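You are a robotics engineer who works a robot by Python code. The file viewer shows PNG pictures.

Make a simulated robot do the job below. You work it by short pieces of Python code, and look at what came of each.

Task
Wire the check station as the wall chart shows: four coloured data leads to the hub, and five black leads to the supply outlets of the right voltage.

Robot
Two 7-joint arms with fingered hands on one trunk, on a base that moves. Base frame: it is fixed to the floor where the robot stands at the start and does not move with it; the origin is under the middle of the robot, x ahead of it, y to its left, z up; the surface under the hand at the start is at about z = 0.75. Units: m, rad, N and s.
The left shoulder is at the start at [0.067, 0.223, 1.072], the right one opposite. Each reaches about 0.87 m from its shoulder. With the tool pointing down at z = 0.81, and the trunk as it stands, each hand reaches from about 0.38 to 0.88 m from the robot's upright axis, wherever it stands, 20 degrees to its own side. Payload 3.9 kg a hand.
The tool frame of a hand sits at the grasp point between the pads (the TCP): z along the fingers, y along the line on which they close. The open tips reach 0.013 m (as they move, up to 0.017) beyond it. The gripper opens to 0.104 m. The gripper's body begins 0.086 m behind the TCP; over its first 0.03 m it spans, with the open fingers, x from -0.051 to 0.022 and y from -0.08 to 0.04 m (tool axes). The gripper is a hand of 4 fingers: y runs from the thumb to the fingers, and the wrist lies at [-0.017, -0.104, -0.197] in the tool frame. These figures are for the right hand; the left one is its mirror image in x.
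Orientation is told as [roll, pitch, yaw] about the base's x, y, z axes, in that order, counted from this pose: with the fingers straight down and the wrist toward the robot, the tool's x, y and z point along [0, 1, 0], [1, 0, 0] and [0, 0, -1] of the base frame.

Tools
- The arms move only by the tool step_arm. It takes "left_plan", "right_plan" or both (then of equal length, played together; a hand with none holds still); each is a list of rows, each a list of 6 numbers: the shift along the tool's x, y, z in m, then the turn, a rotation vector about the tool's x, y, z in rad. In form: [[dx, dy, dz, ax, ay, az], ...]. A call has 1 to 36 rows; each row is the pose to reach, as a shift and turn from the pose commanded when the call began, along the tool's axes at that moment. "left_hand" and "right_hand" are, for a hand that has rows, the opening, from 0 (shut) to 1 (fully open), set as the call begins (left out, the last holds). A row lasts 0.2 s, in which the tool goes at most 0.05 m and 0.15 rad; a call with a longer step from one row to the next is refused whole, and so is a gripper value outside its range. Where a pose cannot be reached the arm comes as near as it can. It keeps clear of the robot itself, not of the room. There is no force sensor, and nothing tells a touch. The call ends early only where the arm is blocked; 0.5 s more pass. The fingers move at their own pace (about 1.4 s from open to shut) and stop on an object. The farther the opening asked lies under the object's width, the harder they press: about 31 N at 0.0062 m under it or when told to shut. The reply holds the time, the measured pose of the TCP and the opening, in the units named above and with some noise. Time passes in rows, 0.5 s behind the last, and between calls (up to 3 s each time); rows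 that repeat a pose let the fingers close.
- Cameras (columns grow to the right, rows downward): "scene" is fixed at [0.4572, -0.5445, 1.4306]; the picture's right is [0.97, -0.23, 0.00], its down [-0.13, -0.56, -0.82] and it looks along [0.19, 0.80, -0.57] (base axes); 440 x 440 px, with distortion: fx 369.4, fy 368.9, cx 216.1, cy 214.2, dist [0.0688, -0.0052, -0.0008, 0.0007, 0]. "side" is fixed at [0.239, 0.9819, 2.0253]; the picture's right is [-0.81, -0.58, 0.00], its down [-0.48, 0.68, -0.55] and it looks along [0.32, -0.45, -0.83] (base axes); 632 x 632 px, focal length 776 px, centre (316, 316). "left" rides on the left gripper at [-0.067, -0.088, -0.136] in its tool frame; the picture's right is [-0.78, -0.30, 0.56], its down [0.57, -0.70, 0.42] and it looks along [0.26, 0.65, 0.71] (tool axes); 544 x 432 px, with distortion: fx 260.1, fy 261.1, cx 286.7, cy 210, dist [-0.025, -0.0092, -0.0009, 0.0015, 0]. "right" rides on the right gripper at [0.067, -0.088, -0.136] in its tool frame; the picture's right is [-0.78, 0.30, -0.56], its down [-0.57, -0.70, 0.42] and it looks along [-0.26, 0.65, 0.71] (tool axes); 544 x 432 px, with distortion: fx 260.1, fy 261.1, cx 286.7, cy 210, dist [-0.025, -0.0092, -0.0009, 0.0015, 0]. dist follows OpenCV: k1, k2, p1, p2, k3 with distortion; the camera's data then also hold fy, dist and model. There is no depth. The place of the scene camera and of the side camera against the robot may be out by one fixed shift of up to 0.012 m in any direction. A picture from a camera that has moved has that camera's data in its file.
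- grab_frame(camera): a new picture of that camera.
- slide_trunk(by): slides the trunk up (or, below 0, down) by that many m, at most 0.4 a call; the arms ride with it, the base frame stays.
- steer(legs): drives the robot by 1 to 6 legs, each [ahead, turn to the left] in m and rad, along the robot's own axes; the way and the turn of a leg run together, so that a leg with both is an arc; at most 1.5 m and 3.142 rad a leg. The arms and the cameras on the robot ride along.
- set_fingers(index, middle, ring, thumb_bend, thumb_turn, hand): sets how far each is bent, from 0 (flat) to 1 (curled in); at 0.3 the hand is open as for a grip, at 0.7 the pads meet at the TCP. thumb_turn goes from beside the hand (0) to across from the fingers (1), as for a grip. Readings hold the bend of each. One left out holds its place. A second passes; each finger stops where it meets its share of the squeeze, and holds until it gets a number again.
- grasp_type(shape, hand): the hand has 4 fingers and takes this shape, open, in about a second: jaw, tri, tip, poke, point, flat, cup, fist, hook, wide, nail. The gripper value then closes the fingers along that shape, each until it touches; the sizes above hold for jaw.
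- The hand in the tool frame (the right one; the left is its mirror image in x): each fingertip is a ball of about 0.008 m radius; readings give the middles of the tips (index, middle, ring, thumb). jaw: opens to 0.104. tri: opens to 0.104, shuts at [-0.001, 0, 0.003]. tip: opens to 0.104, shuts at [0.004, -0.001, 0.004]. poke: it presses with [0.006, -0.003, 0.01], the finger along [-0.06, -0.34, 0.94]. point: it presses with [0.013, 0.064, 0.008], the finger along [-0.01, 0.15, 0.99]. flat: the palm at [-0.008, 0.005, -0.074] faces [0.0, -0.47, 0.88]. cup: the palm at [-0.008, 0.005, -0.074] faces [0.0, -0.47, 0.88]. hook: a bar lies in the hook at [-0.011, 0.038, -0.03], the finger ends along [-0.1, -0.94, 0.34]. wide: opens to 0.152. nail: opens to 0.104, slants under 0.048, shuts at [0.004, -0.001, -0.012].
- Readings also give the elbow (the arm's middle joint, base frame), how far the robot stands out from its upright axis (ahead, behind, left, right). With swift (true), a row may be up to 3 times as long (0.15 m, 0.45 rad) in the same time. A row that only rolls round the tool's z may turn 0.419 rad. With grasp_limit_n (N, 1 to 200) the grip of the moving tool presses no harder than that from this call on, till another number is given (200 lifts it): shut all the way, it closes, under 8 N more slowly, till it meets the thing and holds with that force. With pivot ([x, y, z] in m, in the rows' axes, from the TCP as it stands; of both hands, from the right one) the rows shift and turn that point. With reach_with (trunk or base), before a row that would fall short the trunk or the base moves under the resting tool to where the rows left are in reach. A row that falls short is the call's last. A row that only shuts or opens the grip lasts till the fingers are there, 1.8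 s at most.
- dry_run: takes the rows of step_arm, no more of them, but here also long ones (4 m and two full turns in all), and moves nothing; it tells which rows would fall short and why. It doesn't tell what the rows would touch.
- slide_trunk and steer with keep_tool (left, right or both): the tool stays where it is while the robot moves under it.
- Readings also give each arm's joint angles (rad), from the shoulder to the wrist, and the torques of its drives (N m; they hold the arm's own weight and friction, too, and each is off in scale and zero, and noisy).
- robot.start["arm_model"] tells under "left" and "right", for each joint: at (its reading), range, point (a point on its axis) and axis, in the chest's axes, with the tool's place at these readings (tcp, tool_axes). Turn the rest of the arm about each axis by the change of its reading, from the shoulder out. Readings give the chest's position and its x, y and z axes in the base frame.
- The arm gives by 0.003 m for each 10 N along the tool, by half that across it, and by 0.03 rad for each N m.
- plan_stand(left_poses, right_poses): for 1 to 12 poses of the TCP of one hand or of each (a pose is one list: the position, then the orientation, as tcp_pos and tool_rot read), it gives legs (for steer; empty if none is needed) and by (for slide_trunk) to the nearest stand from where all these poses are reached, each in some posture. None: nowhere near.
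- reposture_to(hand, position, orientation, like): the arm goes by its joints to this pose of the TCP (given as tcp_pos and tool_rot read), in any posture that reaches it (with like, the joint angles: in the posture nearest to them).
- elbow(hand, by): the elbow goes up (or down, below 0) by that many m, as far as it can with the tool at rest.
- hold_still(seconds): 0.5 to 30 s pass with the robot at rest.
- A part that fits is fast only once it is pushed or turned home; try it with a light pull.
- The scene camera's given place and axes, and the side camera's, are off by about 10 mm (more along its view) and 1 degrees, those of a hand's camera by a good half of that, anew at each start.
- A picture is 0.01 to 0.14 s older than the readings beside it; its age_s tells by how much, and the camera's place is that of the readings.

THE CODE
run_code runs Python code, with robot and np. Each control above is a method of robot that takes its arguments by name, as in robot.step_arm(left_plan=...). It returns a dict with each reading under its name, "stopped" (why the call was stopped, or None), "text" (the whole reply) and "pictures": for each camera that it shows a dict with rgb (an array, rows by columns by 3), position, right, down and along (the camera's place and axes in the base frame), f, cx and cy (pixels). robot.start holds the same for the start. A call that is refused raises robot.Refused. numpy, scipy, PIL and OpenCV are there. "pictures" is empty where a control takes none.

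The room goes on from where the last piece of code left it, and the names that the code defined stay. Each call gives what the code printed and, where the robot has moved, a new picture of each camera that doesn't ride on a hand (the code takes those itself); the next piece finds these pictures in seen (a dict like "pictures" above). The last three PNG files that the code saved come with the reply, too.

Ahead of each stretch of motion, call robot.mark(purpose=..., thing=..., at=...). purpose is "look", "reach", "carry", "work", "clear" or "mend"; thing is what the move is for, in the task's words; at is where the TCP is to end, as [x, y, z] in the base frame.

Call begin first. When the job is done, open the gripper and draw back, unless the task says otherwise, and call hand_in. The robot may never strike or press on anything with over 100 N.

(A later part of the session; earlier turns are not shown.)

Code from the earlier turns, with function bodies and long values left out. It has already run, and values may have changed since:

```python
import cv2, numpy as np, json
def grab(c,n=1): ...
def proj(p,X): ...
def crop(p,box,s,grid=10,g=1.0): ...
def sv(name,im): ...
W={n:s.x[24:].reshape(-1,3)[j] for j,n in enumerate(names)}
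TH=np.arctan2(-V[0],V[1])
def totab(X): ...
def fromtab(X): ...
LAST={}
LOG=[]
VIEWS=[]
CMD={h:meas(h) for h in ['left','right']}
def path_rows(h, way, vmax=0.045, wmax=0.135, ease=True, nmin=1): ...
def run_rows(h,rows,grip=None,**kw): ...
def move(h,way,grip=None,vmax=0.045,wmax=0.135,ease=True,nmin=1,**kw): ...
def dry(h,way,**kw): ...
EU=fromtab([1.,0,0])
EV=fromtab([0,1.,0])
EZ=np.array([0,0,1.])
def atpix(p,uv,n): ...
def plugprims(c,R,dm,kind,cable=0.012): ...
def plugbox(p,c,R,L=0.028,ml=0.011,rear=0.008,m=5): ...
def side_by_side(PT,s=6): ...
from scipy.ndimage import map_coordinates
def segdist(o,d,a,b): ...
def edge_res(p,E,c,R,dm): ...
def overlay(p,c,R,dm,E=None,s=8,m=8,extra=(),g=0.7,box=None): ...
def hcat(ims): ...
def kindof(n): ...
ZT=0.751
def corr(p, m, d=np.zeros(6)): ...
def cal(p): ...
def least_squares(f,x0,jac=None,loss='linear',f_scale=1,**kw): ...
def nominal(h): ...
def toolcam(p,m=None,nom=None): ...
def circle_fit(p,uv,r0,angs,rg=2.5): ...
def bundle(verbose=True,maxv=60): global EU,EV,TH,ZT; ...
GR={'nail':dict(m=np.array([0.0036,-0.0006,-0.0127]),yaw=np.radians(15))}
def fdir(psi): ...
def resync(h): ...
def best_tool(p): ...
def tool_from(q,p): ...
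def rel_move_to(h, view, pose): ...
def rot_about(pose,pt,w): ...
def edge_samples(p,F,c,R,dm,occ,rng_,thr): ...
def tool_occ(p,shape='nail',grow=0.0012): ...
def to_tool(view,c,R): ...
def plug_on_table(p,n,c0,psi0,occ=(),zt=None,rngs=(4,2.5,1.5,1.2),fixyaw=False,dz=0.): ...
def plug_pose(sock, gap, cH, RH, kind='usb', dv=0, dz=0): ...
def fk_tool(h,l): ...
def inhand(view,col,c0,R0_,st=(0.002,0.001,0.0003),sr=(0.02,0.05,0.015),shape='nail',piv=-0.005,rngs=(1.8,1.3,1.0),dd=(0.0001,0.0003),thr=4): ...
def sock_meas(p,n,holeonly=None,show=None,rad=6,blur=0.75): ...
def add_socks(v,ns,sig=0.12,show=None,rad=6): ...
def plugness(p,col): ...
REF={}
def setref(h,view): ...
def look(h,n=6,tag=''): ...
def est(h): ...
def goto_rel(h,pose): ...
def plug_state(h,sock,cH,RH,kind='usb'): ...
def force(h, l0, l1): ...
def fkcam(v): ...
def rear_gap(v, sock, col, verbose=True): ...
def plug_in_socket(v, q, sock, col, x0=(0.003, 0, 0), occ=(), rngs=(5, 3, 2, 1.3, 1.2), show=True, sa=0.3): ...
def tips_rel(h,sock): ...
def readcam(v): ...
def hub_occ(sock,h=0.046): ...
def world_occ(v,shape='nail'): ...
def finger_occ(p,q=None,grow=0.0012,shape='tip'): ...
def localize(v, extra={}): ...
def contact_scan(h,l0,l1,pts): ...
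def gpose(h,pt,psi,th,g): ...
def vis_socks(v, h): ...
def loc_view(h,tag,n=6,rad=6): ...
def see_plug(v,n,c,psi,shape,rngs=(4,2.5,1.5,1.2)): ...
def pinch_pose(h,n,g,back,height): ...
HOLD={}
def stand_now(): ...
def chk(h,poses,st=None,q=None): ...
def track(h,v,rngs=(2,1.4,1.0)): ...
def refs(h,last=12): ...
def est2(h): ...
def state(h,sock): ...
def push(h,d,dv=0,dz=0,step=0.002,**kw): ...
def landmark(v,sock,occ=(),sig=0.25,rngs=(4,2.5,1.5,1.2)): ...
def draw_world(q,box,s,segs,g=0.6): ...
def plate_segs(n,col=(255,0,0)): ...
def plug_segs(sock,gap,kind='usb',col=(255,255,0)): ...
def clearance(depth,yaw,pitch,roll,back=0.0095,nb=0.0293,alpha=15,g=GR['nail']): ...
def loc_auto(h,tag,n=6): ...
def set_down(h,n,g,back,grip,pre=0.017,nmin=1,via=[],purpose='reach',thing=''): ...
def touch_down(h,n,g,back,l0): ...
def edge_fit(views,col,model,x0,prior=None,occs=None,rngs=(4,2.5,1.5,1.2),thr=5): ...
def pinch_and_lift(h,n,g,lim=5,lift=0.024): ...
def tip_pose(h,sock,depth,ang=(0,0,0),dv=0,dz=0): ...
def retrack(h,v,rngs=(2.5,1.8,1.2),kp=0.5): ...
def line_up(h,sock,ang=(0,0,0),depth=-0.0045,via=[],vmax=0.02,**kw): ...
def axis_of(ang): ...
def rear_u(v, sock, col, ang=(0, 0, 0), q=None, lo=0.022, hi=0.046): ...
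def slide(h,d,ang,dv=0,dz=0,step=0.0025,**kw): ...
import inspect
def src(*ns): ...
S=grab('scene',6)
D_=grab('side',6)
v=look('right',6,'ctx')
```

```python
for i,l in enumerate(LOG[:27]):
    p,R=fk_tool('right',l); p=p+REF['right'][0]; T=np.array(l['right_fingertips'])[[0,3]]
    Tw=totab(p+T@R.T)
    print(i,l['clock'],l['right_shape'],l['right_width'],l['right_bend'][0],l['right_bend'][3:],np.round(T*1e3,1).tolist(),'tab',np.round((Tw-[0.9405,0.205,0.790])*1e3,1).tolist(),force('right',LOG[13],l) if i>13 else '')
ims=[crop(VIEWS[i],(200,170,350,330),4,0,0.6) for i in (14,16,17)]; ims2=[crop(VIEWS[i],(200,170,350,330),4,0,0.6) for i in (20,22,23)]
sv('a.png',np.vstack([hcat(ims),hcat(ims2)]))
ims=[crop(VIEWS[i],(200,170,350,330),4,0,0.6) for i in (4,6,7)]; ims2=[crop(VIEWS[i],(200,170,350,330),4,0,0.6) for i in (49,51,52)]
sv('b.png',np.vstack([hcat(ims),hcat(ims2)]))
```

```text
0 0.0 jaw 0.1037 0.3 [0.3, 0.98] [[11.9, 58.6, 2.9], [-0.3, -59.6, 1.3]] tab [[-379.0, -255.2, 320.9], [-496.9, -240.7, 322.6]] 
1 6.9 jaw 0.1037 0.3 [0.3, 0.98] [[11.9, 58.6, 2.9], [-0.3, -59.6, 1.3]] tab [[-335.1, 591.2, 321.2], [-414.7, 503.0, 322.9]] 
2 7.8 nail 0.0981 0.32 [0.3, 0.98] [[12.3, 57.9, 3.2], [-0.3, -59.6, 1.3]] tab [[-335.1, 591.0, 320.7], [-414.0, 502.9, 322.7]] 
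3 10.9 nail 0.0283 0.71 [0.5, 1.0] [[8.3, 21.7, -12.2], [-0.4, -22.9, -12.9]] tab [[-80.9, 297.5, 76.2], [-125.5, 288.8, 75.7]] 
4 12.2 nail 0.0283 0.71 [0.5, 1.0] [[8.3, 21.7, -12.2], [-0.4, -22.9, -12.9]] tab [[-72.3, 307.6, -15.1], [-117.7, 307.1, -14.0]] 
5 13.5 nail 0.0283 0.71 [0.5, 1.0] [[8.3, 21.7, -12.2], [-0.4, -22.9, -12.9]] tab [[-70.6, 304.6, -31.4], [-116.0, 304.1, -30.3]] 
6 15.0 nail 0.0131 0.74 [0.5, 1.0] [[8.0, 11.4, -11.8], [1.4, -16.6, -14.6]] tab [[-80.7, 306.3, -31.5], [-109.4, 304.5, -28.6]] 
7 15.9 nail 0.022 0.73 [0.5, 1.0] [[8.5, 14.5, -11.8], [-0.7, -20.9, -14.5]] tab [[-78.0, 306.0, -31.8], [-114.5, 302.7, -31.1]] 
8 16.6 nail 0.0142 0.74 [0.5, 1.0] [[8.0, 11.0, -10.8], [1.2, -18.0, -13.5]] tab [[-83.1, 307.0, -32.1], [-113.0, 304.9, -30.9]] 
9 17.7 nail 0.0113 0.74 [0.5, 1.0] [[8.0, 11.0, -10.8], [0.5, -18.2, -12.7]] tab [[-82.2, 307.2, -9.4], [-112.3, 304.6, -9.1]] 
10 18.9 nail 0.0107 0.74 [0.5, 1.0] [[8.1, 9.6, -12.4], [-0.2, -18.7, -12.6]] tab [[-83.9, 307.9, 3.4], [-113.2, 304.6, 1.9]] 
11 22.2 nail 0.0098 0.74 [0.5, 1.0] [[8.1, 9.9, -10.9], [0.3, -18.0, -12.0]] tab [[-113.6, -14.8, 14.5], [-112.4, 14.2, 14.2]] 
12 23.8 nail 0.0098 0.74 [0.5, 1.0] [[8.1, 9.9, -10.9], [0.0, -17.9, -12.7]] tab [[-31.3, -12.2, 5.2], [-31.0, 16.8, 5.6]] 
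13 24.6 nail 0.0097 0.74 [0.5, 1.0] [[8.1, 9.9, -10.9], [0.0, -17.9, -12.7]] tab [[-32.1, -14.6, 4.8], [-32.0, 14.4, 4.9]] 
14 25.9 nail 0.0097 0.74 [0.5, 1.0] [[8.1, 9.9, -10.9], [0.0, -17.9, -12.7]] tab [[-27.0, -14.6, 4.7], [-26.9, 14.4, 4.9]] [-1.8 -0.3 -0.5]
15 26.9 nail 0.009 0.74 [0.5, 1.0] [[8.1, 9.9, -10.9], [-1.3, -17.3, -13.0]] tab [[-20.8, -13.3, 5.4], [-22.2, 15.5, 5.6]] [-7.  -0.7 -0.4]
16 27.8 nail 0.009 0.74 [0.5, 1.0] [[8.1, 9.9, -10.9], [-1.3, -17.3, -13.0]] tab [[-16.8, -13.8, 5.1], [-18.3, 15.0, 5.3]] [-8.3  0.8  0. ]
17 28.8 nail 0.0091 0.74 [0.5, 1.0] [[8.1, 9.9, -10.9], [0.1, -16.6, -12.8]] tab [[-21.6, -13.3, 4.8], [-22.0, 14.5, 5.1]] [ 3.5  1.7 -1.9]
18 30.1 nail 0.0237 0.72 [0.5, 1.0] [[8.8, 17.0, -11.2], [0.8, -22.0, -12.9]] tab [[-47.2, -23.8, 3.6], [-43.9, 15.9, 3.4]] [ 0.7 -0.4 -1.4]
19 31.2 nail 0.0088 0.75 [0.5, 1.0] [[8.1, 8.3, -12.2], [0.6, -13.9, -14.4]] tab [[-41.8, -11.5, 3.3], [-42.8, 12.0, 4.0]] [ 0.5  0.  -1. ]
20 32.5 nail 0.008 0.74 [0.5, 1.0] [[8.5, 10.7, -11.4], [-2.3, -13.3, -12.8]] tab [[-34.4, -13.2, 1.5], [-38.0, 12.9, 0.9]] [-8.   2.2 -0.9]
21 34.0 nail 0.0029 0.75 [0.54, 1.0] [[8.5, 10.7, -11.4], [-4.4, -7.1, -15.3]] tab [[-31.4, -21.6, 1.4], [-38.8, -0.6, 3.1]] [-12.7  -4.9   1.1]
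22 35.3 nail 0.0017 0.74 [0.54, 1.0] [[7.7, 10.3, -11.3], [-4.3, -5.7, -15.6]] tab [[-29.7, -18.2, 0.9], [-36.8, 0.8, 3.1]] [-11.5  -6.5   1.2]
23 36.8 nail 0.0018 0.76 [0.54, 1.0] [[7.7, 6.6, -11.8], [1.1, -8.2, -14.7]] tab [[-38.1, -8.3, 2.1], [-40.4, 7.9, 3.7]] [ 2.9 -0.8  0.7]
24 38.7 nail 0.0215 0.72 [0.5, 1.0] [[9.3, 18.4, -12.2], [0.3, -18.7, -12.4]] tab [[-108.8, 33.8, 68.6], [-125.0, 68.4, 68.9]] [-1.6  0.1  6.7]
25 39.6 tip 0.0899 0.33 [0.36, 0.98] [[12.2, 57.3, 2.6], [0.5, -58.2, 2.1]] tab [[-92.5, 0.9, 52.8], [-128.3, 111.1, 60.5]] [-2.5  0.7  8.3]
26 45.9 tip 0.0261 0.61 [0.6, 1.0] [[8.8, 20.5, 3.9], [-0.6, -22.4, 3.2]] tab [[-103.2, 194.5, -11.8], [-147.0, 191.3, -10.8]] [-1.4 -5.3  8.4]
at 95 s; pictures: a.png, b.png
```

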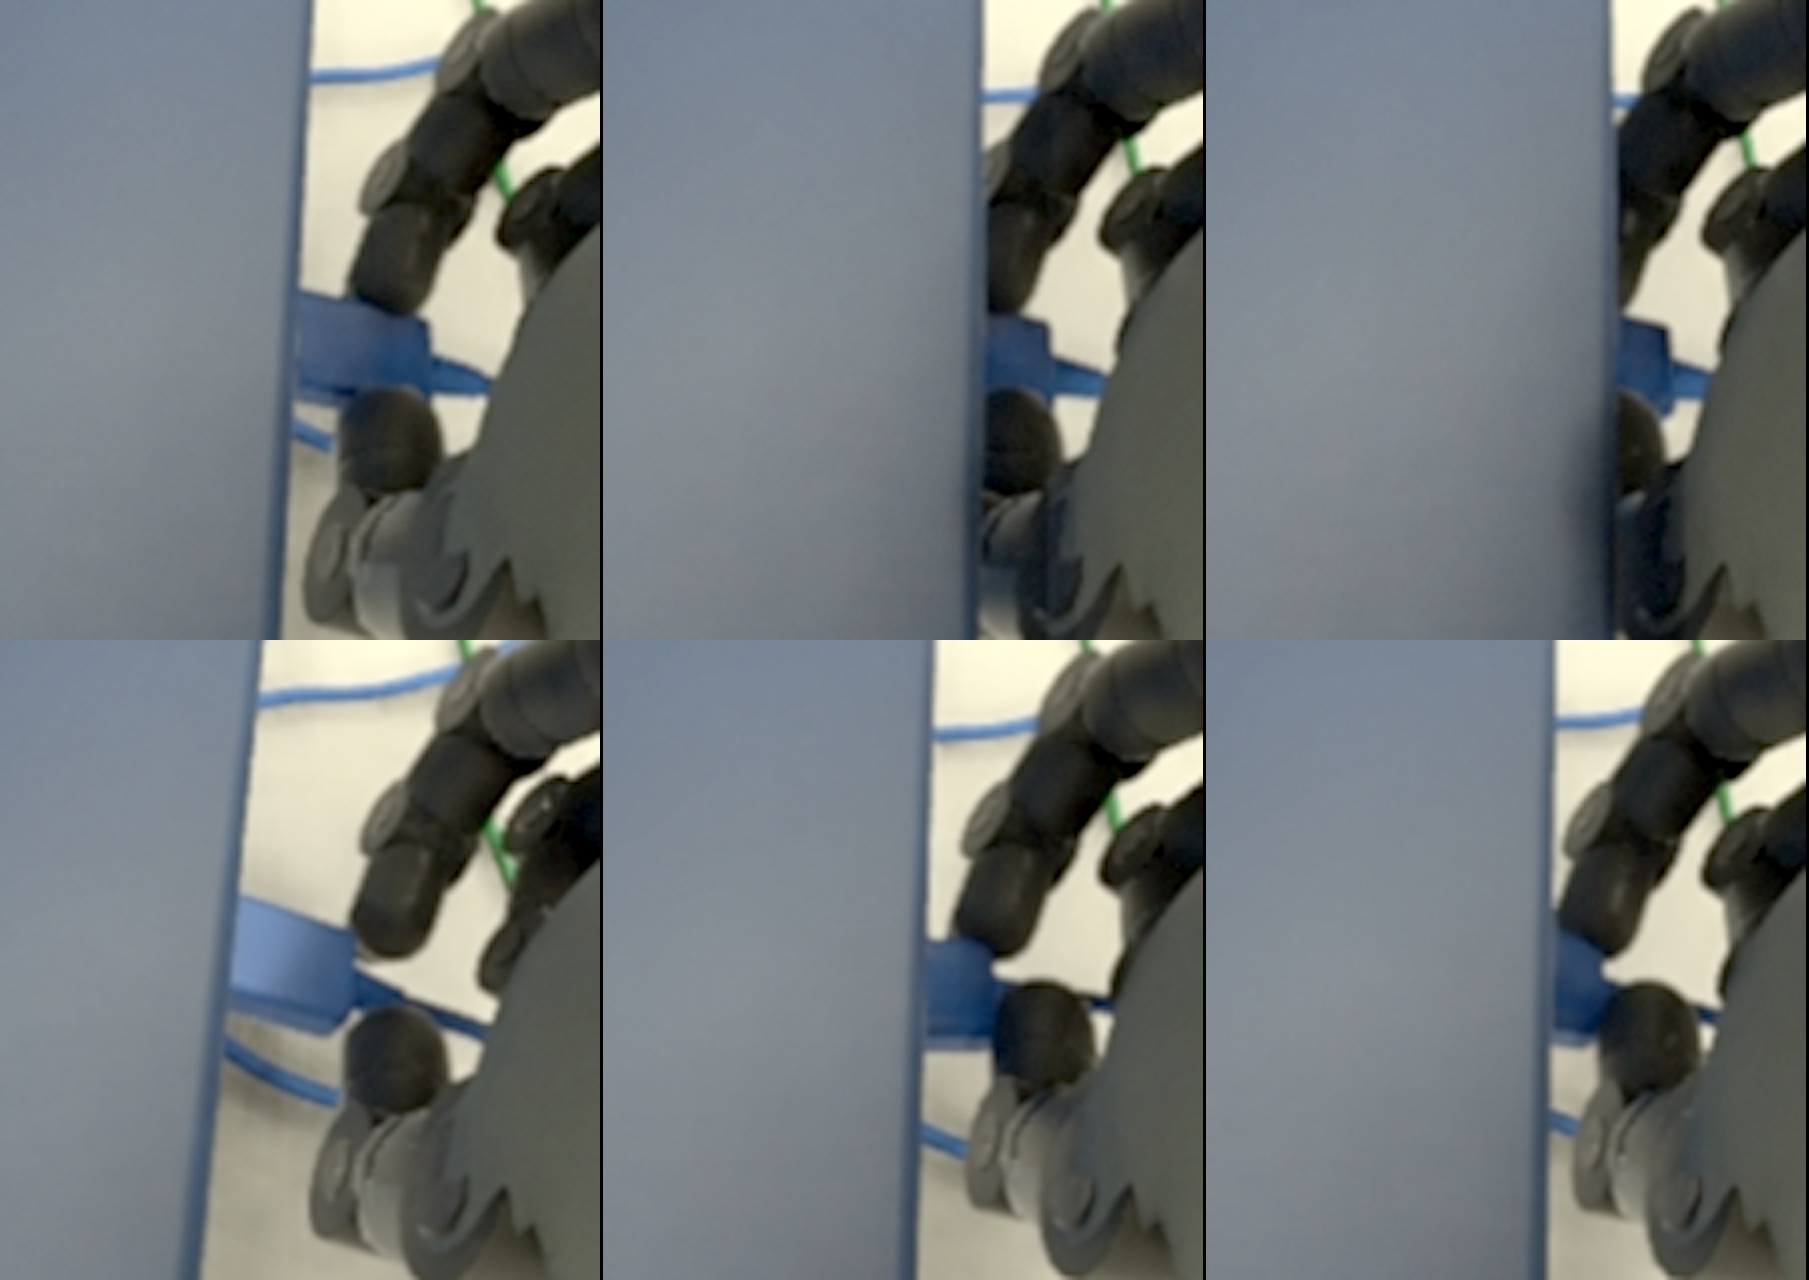

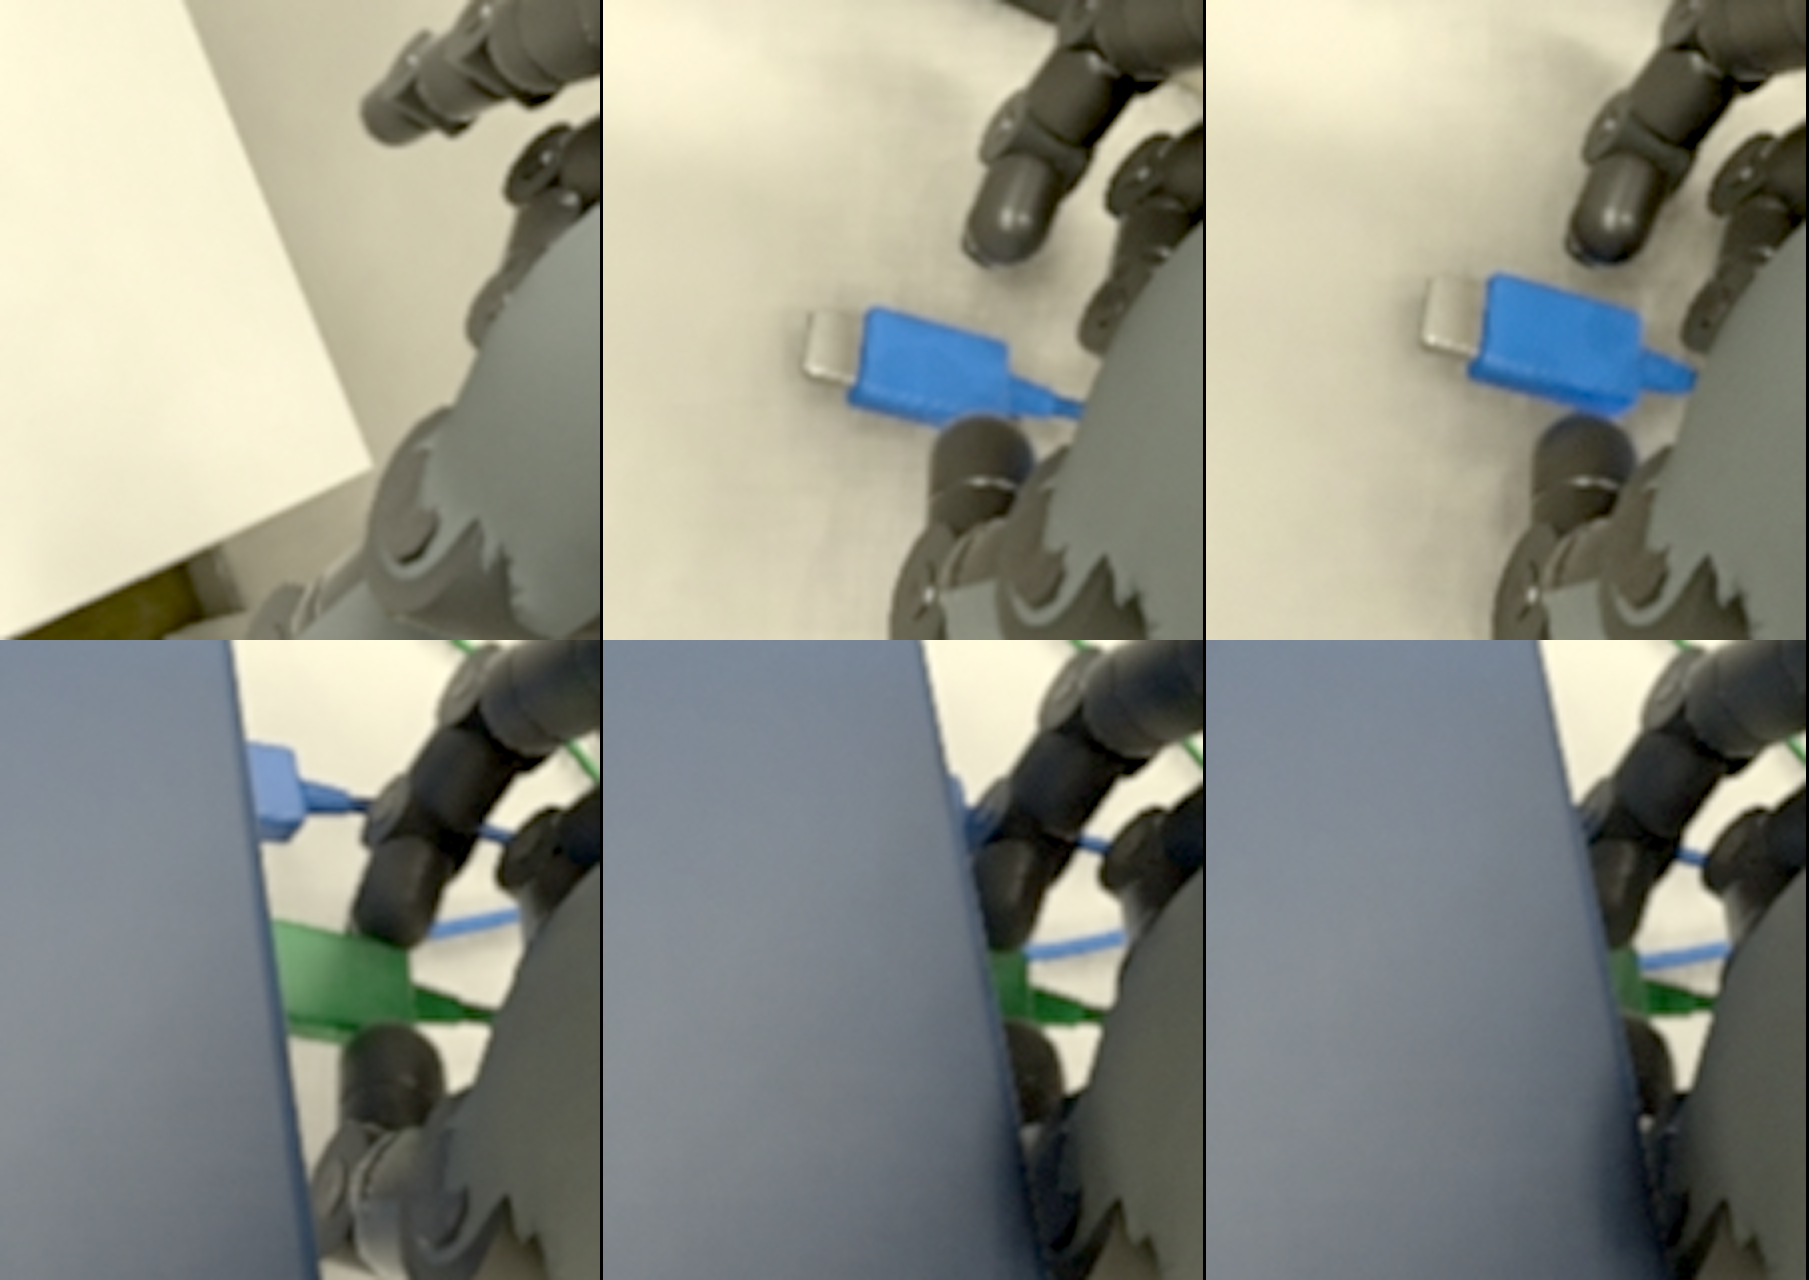

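```python
h='right'
v=loc_auto(h,'before set down')
def tipsw(h):
    tp,tR=est(h); return totab(tp+np.array(LAST[h+'_fingertips'])[[0,3]]@tR.T)
print(np.round((tipsw(h)-[0,0,ZT])*1e3,1))
GR['fork']=dict(m=np.array([0.0043,-0.0026,-0.0133]),yaw=np.radians(26),roll=np.radians(4),th=np.radians(8),shape='nail')
def fork_pose(h,sock,dist,dz=0.0008,dv=0.,g=None):
    g=g or GR['fork']; return gpose(h,W[sock]-EU*dist+EZ*dz+EV*dv,TH,g['th'],g)
P1=fork_pose(h,'h4',0.044,0.02); P2=fork_pose(h,'h4',0.042); P3=fork_pose(h,'h4',0.028)
print(chk(h,[P1,P2,P3]))
for th in (15,25,35,45):
    g=dict(GR['fork'],th=np.radians(th)); g2=dict(GR['nail'],th=np.radians(th),roll=np.radians(12))
    print(th,chk(h,[fork_pose(h,'h4',0.03,g=g),fork_pose(h,'h3',0.02,g=g2),fork_pose(h,'h1',0.02,g=g2),fork_pose(h,'scP',0.02,g=g2),gpose(h,fromtab([0.853,0.275,0.757]),TH,g2['th'],g2)]))
DTOP={'sc':0.903,'pr':0.878,'h':0.836,'p':0.847,'sd':0.892,'kc':0.88}
def dev(s): return s[:2] if s[:2] in DTOP else s[0]
def edge_u(v,sock,q=None,dvs=np.arange(-0.03,0.031,0.003)):
    # where the top front edge of the device seems to lie (mm before the face), with the camera taken from the joint angles
    q=q or fkcam(v); I=v['flt'].mean(2); us=np.arange(-0.012,0.014,0.0001); out=[]
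    for dv in dvs:
        X=W[sock]+EV*dv+EZ*(DTOP[dev(sock)]-0.002-0.790)-EU*us[:,None]
        a=map_coordinates(I,proj(q,X-EU*0.0003).T[::-1],order=3,prefilter=False); b=map_coordinates(I,proj(q,X+EU*0.0003).T[::-1],order=3,prefilter=False)
        if (a-b).max()>25: out.append(us[(a-b).argmax()])
    return round(float(np.median(out))*1e3,2),len(out)
for i in (14,15,16,17,18,20,21,22,23,24):
    vv=VIEWS[i]; print(vv['tag'],edge_u(vv,'h4'),rear_u(vv,'h4','B'))
```

```text
h1(x) [-0.2  1.9] r0.14 c0.93 | h2 [-0.3  1.8] r0.12 c0.91 | h3(x) [0.3 0.6] r0.16 c0.84 | hP(x) [ 0.8 -1.2] r0.14 c0.85
   loc before set down [ 0.4 -0.7  0.3 -0.5 -0.   0.3] px 0.05
[[853.1 261.9  19.1]
 [851.8 290.   19.3]]
[0.39, 0.43, 0.43]
15 [0.48, 0.38, 0.34, 0.19, 0.37]
25 [0.54, 0.41, 0.38, 0.26, 0.39]
35 [0.59, 0.43, 0.39, 0.31, 0.38]
45 [0.6, 0.42, 0.39, 0.33, 0.36]
at h4 (-1.0, 15) (40.7, 20)
in h4 (-0.8, 17) (36.4, 18)
home h4 (6.45, 18) (33.6, 20)
home2 h4 (4.9, 17) (32.9, 17)
pull h4 (7.7, 17) (35.5, 24)
fork h4 (1.0, 14) (35.6, 7)
fork2 h4 (-0.5, 17) (37.8, 9)
fork3 h4 (-0.2, 16) (30.9, 2)
fork4 h4 (-0.15, 16) (44.3, 6)
pull2 h4 (-0.0, 15) (44.8, 17)
at 95 s; pictures: none, as the robot has not moved
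```

```python
GR['fork']['th']=np.radians(25)
robot.mark(purpose='mend',thing='green data lead: set it down to grip it anew',at=[float(x) for x in CMD[h][0]-EZ*0.011])
move(h,[(CMD[h][0]-EZ*0.0108,CMD[h][1])],vmax=0.006)
run_rows(h,[[0.]*6],grip=0.235)
v=loc_auto(h,'set Gl')
H=HOLD[h]; tp,tR=best_tool(v); c=tp+tR@H['cT']; psi=np.arctan2(*(tR@H['RT'])[[1,0],0])-np.radians(7.5); c[2]=ZT+0.004
c,psi,im=see_plug(v,'Gl',c,psi,'nail',rngs=(8,6,4,2.5,1.5,1.2))
P1=goto_rel(h,fork_pose(h,'h4',0.050,0.024,0.006)); P2=goto_rel(h,fork_pose(h,'h4',0.043,0.0015))
robot.mark(purpose='reach',thing='blue data lead plug in hub 4',at=[float(x) for x in P2[0]])
move(h,[(CMD[h][0]+EZ*0.04+EU*0.004,CMD[h][1]),P1,P2],vmax=0.03)
v2=look(h,6,'fork blue'); print(np.round((tipsw(h)-totab(W['h4']))*1e3,1),edge_u(v2,'h4'),rear_u(v2,'h4','B'))
q=fkcam(v2)
sv('a.png',hcat([im,draw_world(q,(150,150,400,350),5,plate_segs('h4')+plate_segs('h3')+plug_segs('h4',0.0029))]))
```

```text
right rows 4 t 96.1 tab [0.8511 0.2738 0.7463] err mm [0.7 1.3 0.1] rot err [0.006 0.001 0.001] w 0.0106 margin 0.39 chest z 1.1239
right rows 1 t 97.6 tab [0.851  0.2738 0.7463] err mm [0.6 1.3 0.1] rot err [0.007 0.    0.001] w 0.0241 margin 0.39 chest z 1.1238
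h1(x) [ 0.  -0.4] r0.13 c0.93 | h2 [-0.4  0.1] r0.13 c0.91 | h3(x) [-0.1 -0.6] r0.15 c0.86 | hP(x) [ 0.1 -1.8] r0.14 c0.86
   loc set Gl [-0.2  0.1  0.3  0.3 -0.1 -0.6] px 0.05
   plug Gl [0.8632 0.276  0.7539] moved [0.8 1.2] yaw 9.4 (66, 0.14, [0.7, 0.4]) tips [[-12.0, -17.1, 5.7], [-7.9, 18.0, 5.4]]
right rows 7 t 99.9 tab [0.8996 0.2032 0.7778] err mm [ 0.8  0.1 -0.5] rot err [ 0.005 -0.003  0.001] w 0.0237 margin 0.52 chest z 1.1239
[[-48.2 -21.9  -2.2]
 [-39.6  18.5   1. ]] (0.7, 20) (30.5, 14)
at 100 s; pictures: scene, side, a.png
```

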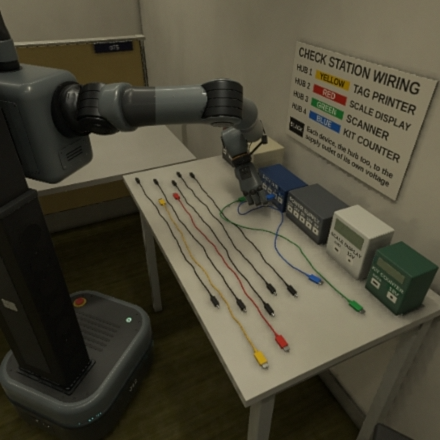

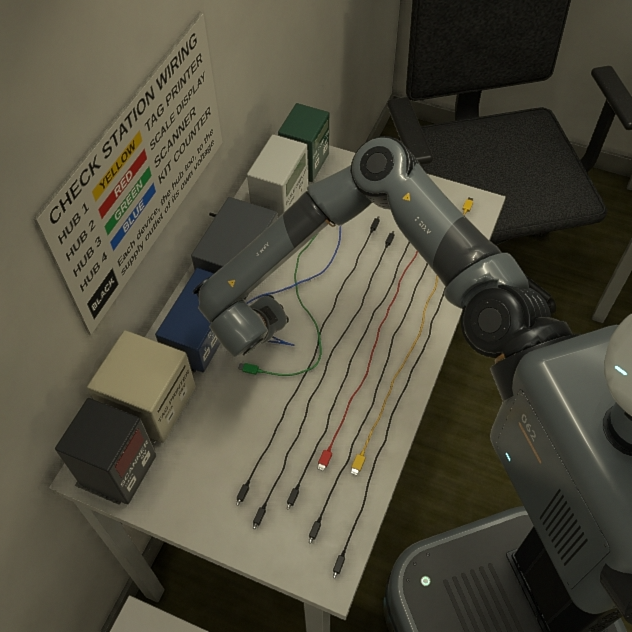

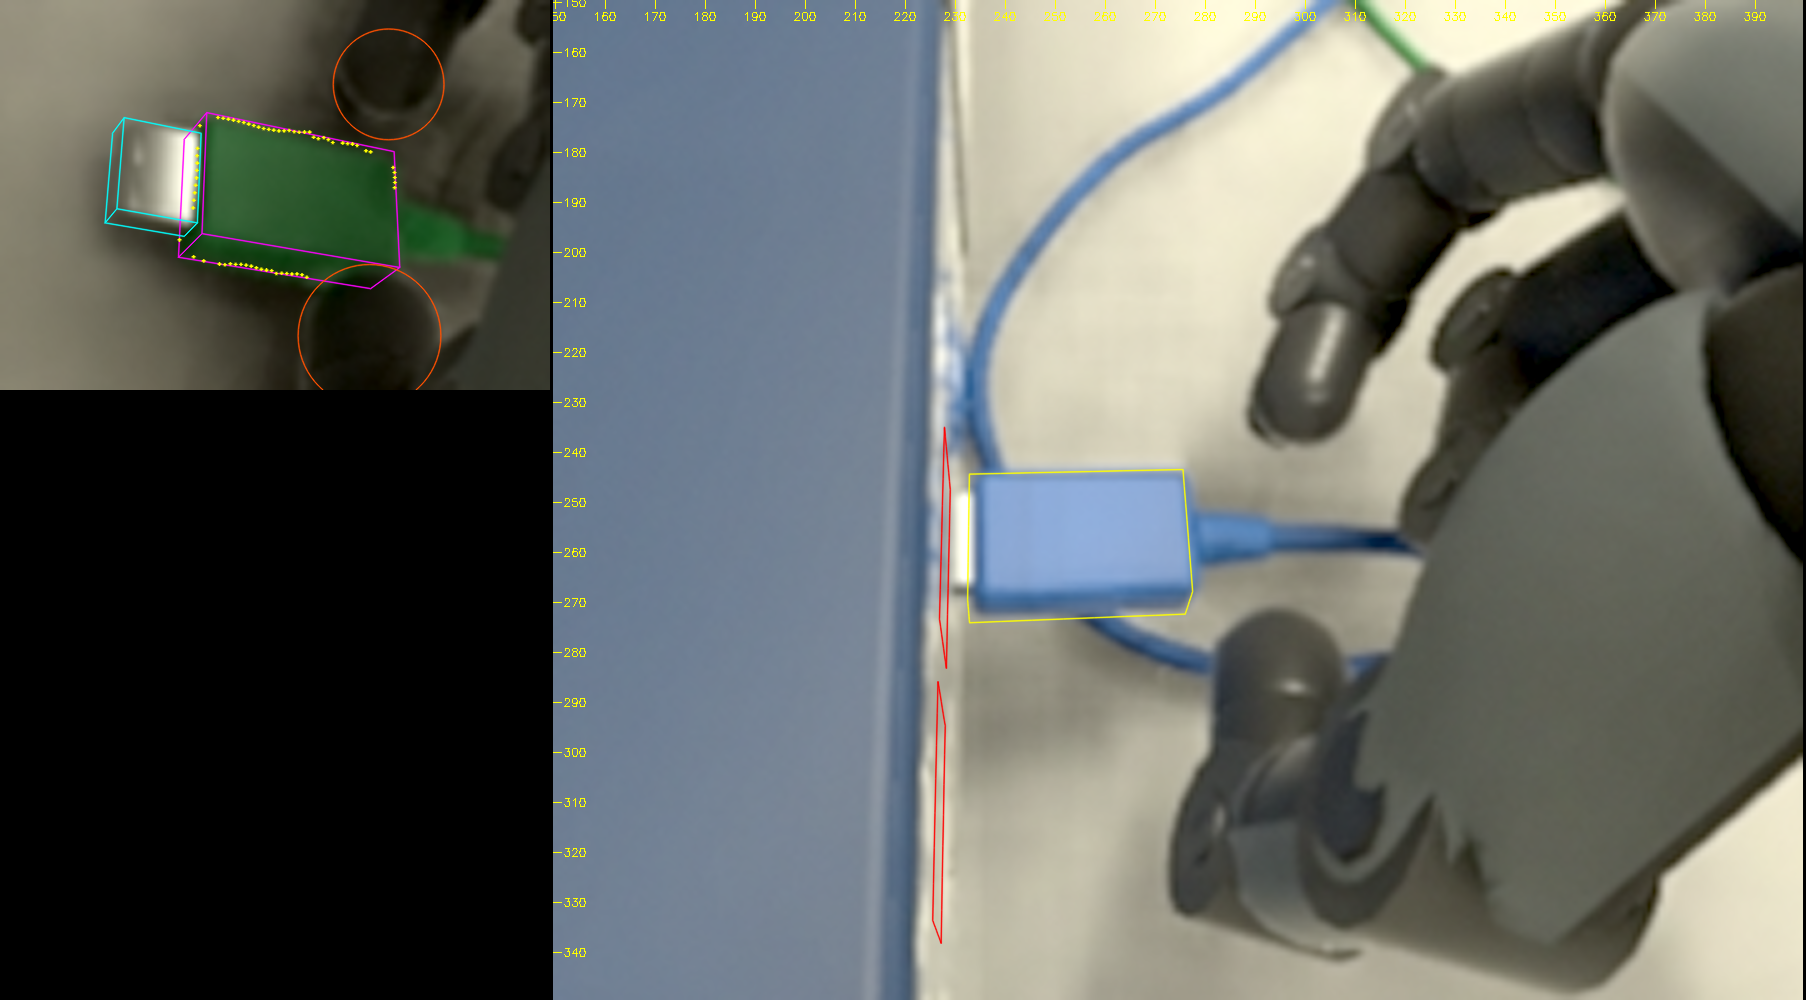

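```python
l0=LAST
robot.mark(purpose='work',thing='blue data lead plug: push home in hub 4',at=[float(x) for x in CMD[h][0]+EU*0.015])
move(h,[(CMD[h][0]+EZ*0.0012+EV*0.0008,CMD[h][1])],grip=0.05,nmin=2)
print(np.round((tipsw(h)-totab(W['h4']))*1e3,1).tolist())
ims=[]
for d in (0.008,0.004):
    push(h,d,step=0.003); v2=look(h,6,'fork blue'); print('   F',force(h,l0,LAST),np.round((tipsw(h)-totab(W['h4']))*1e3,1).tolist(),np.round(v2['tips'][[0,3]]*1e3,1).tolist(),edge_u(v2,'h4'),rear_u(v2,'h4','B'))
    ims.append(crop(v2,(210,200,340,320),7,10,0.6))
sv('a.png',hcat(ims))
```

```text
right rows 2 t 101.6 tab [0.899  0.2055 0.7795] err mm [ 0.1  1.6 -0. ] rot err [ 0.005 -0.003  0.003] w 0.0048 margin 0.52 chest z 1.1238
[[-45.8, -13.1, 0.9], [-43.4, 8.1, 1.1]]
right rows 3 t 102.5 tab [0.9051 0.2054 0.7802] err mm [-1.8  1.5  0.7] rot err [0.004 0.    0.003] w 0.0057 margin 0.52 chest z 1.1233
   F [-4.4  0.2 -0.7] [[-38.7, -12.6, 2.2], [-36.7, 10.1, 1.3]] [[8.2, 10.1, -12.5], [0.1, -11.3, -12.4]] (-0.0, 9) (29.9, 11)
right rows 2 t 103.3 tab [0.9065 0.2037 0.7795] err mm [-4.4 -0.1 -0. ] rot err [ 0.004 -0.001  0.001] w 0.0052 margin 0.51 chest z 1.1243
   F [-9.5 -0.6  0.1] [[-37.7, -15.2, 0.9], [-36.3, 7.2, 3.7]] [[7.3, 10.9, -10.5], [0.4, -10.4, -14.0]] (0.1, 3) (29.7, 4)
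at 103 s; pictures: scene, side, a.png
```

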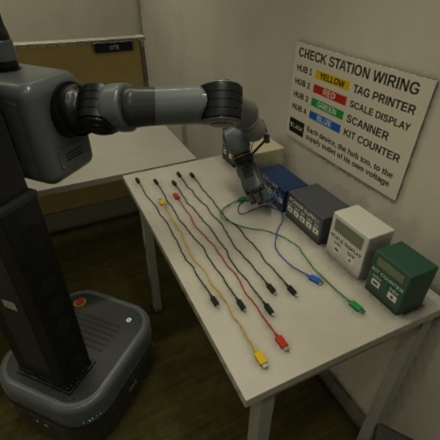

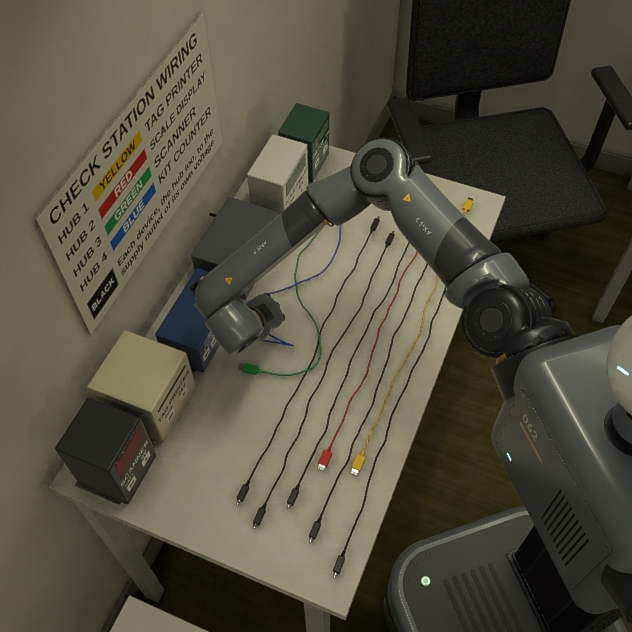

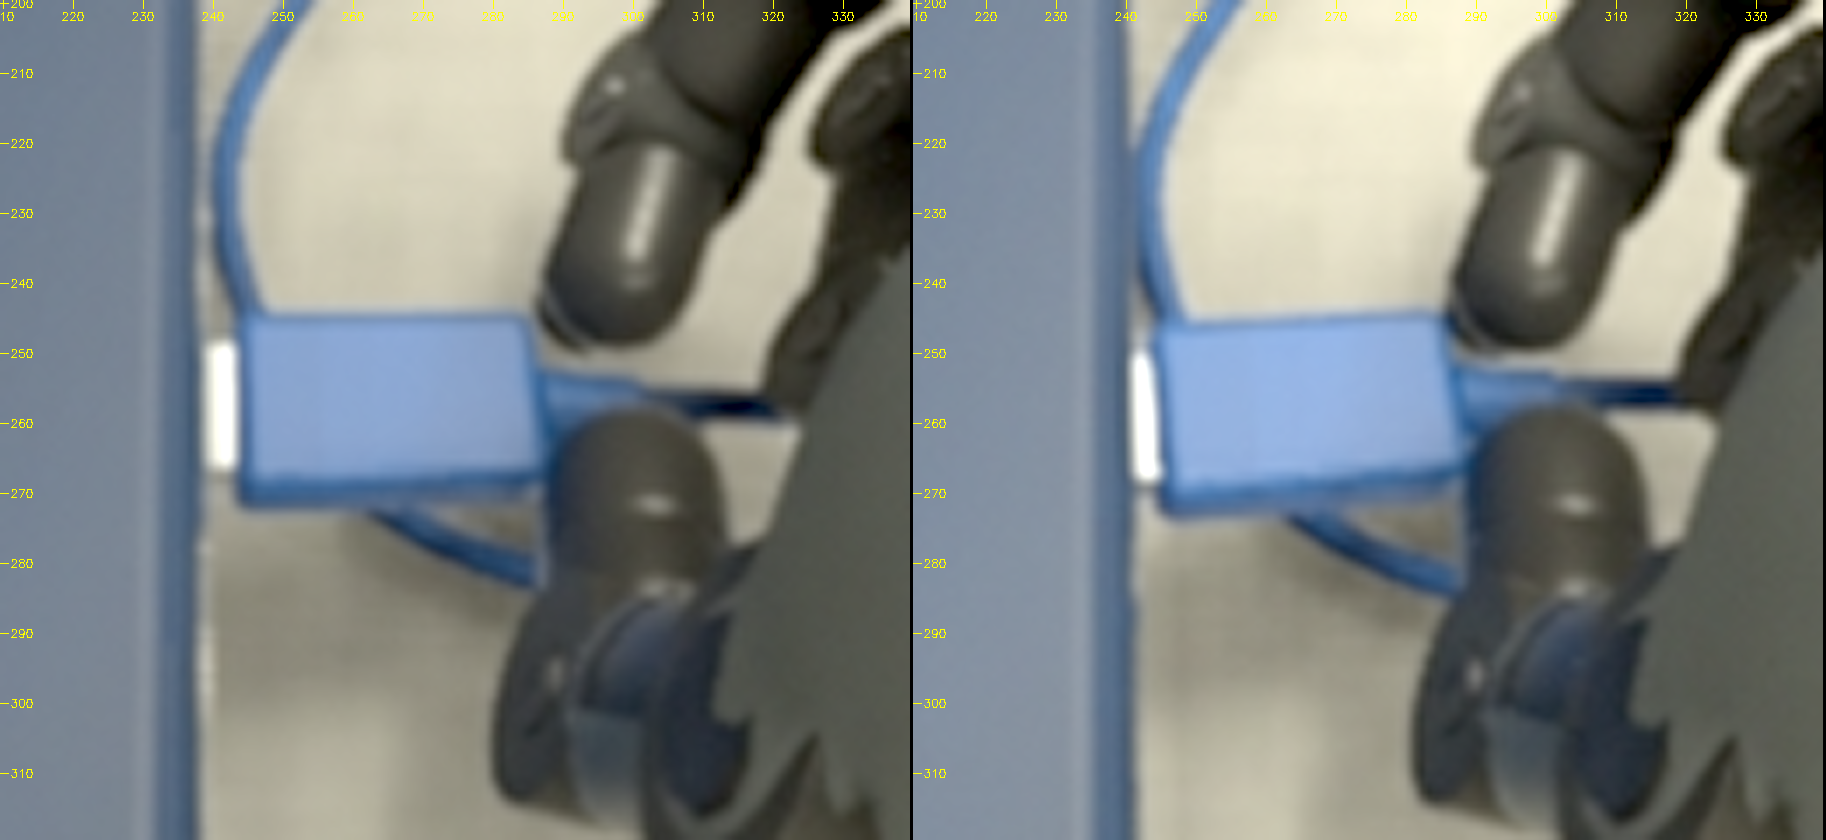

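```python
ims=[]
for d,dv in ((0.003,0.002),(0.003,0.001)):
    push(h,d,dv=dv,step=0.003); v2=look(h,6,'fork blue'); print('   F',force(h,l0,LAST),np.round((tipsw(h)-totab(W['h4']))*1e3,1).tolist(),np.round(v2['tips'][[0,3]]*1e3,1).tolist(),edge_u(v2,'h4'),rear_u(v2,'h4','B'))
    ims.append(crop(v2,(210,200,340,320),7,10,0.6))
sv('a.png',hcat(ims))
```

```text
right rows 2 t 104.1 tab [0.9061 0.2066 0.7795] err mm [-7.8  0.7 -0. ] rot err [0.001 0.    0.001] w 0.0074 margin 0.51 chest z 1.1247
   F [-13.2  -2.2  -0.5] [[-36.5, -12.4, 2.3], [-35.6, 9.5, 3.9]] [[8.0, 10.0, -11.4], [0.4, -10.4, -14.0]] (0.4, 3) (28.8, 9)
right rows 2 t 104.8 tab [0.9061 0.2069 0.7796] err mm [-10.8   0.    0.1] rot err [ 0.     0.002 -0.   ] w 0.0059 margin 0.51 chest z 1.1247
   F [-19.8  -2.1   0.4] [[-37.0, -12.3, 2.1], [-35.5, 9.2, 3.1]] [[8.0, 10.0, -11.4], [0.7, -10.2, -13.2]] (0.7, 6) (29.0, 10)
at 105 s; pictures: scene, side, a.png
```

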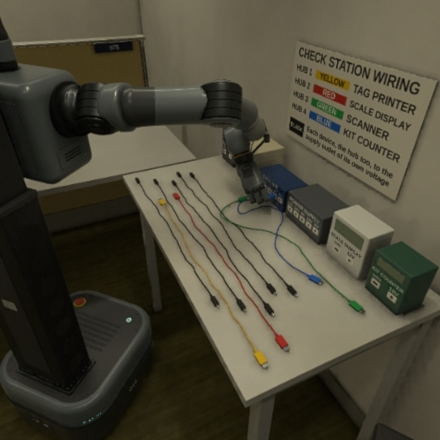

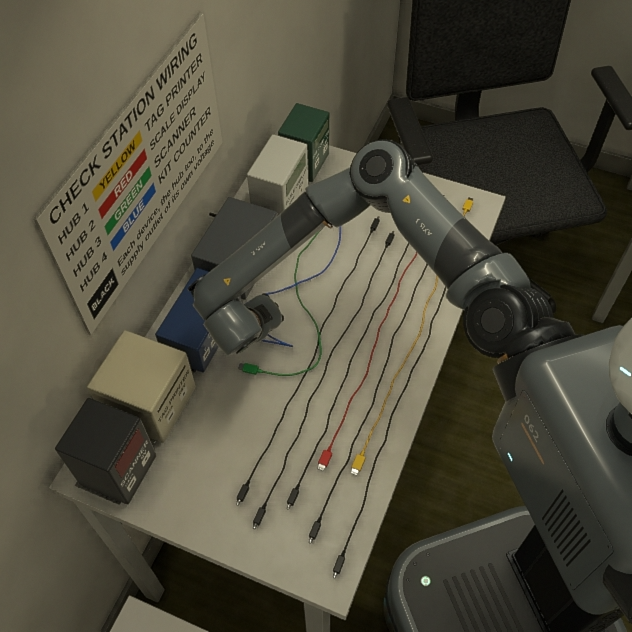

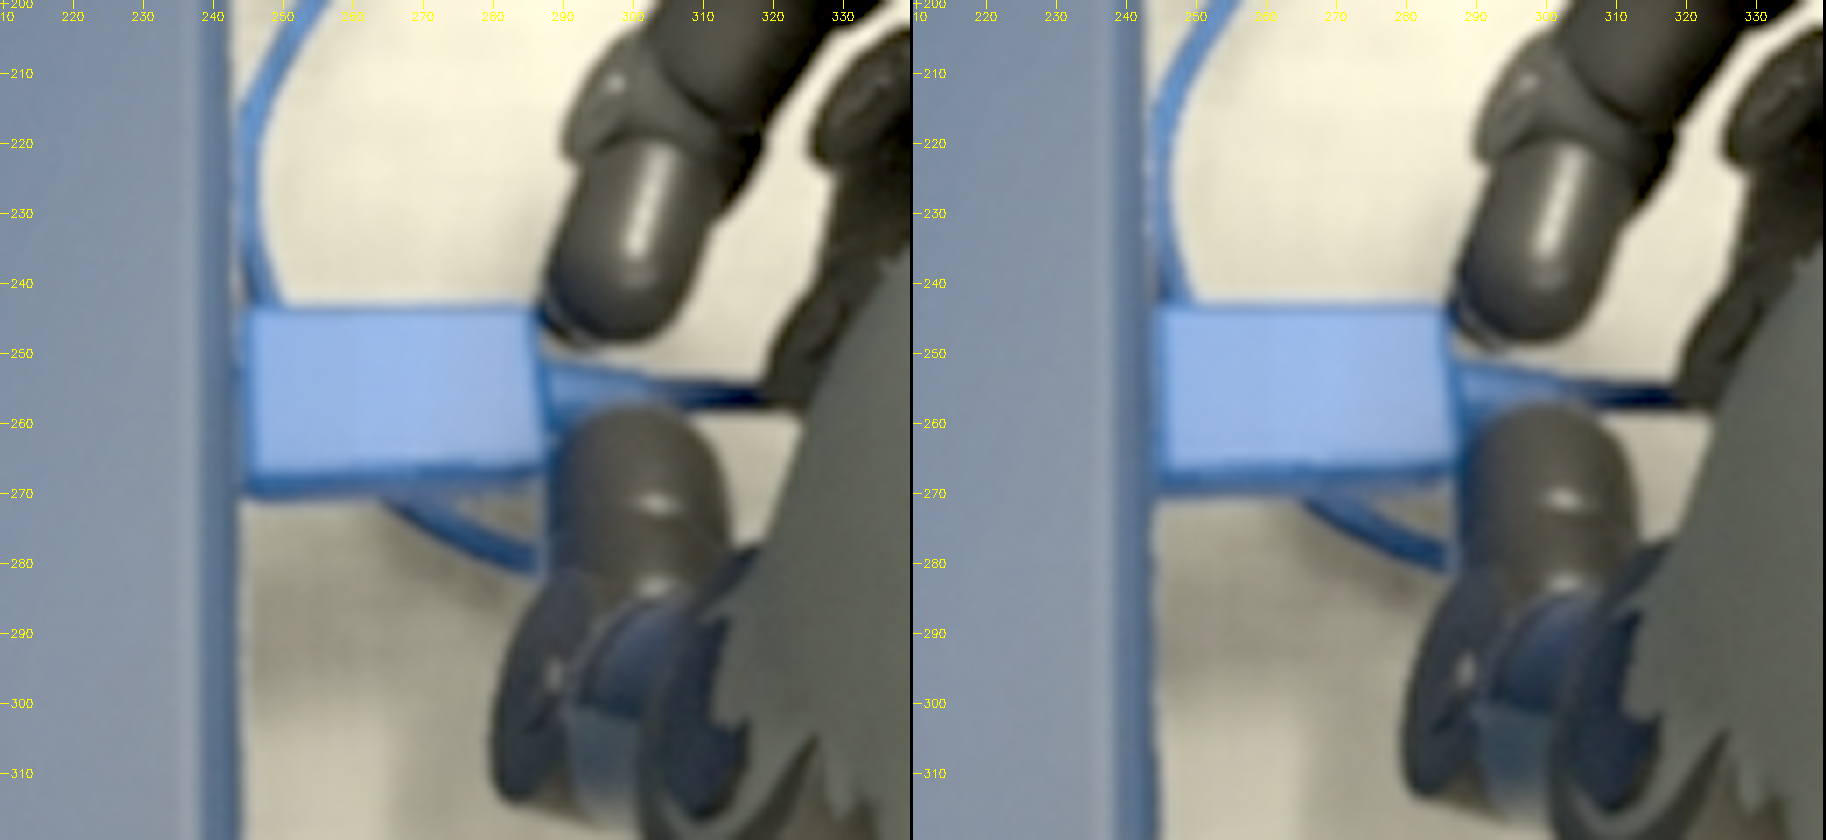

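```python
robot.mark(purpose='clear',thing='blue data lead plug in hub 4',at=[float(x) for x in CMD[h][0]-EU*0.022+EZ*0.02])
move(h,[(CMD[h][0]-EU*0.016-EV*0.002,CMD[h][1]),(CMD[h][0]-EU*0.024+EZ*0.022,CMD[h][1])],vmax=0.015)
v2=look(h,8,'after blue'); print(edge_u(v2,'h4'),rear_u(v2,'h4','B'))
q=fkcam(v2)
sv('a.png',hcat([crop(v2,(190,190,310,290),8,10,0.6),draw_world(q,(190,190,310,290),8,plate_segs('h4')+plate_segs('h3')+plug_segs('h4',0.0))])[:,:1900])
```

```text
right rows 4 t 106.1 tab [0.8923 0.2066 0.8001] err mm [-0.6 -0.3 -1.4] rot err [ 0.005 -0.003  0.002] w 0.0044 margin 0.48 chest z 1.1236
(-0.1, 9) (27.9, 12)
at 106 s; pictures: scene, side, a.png
```

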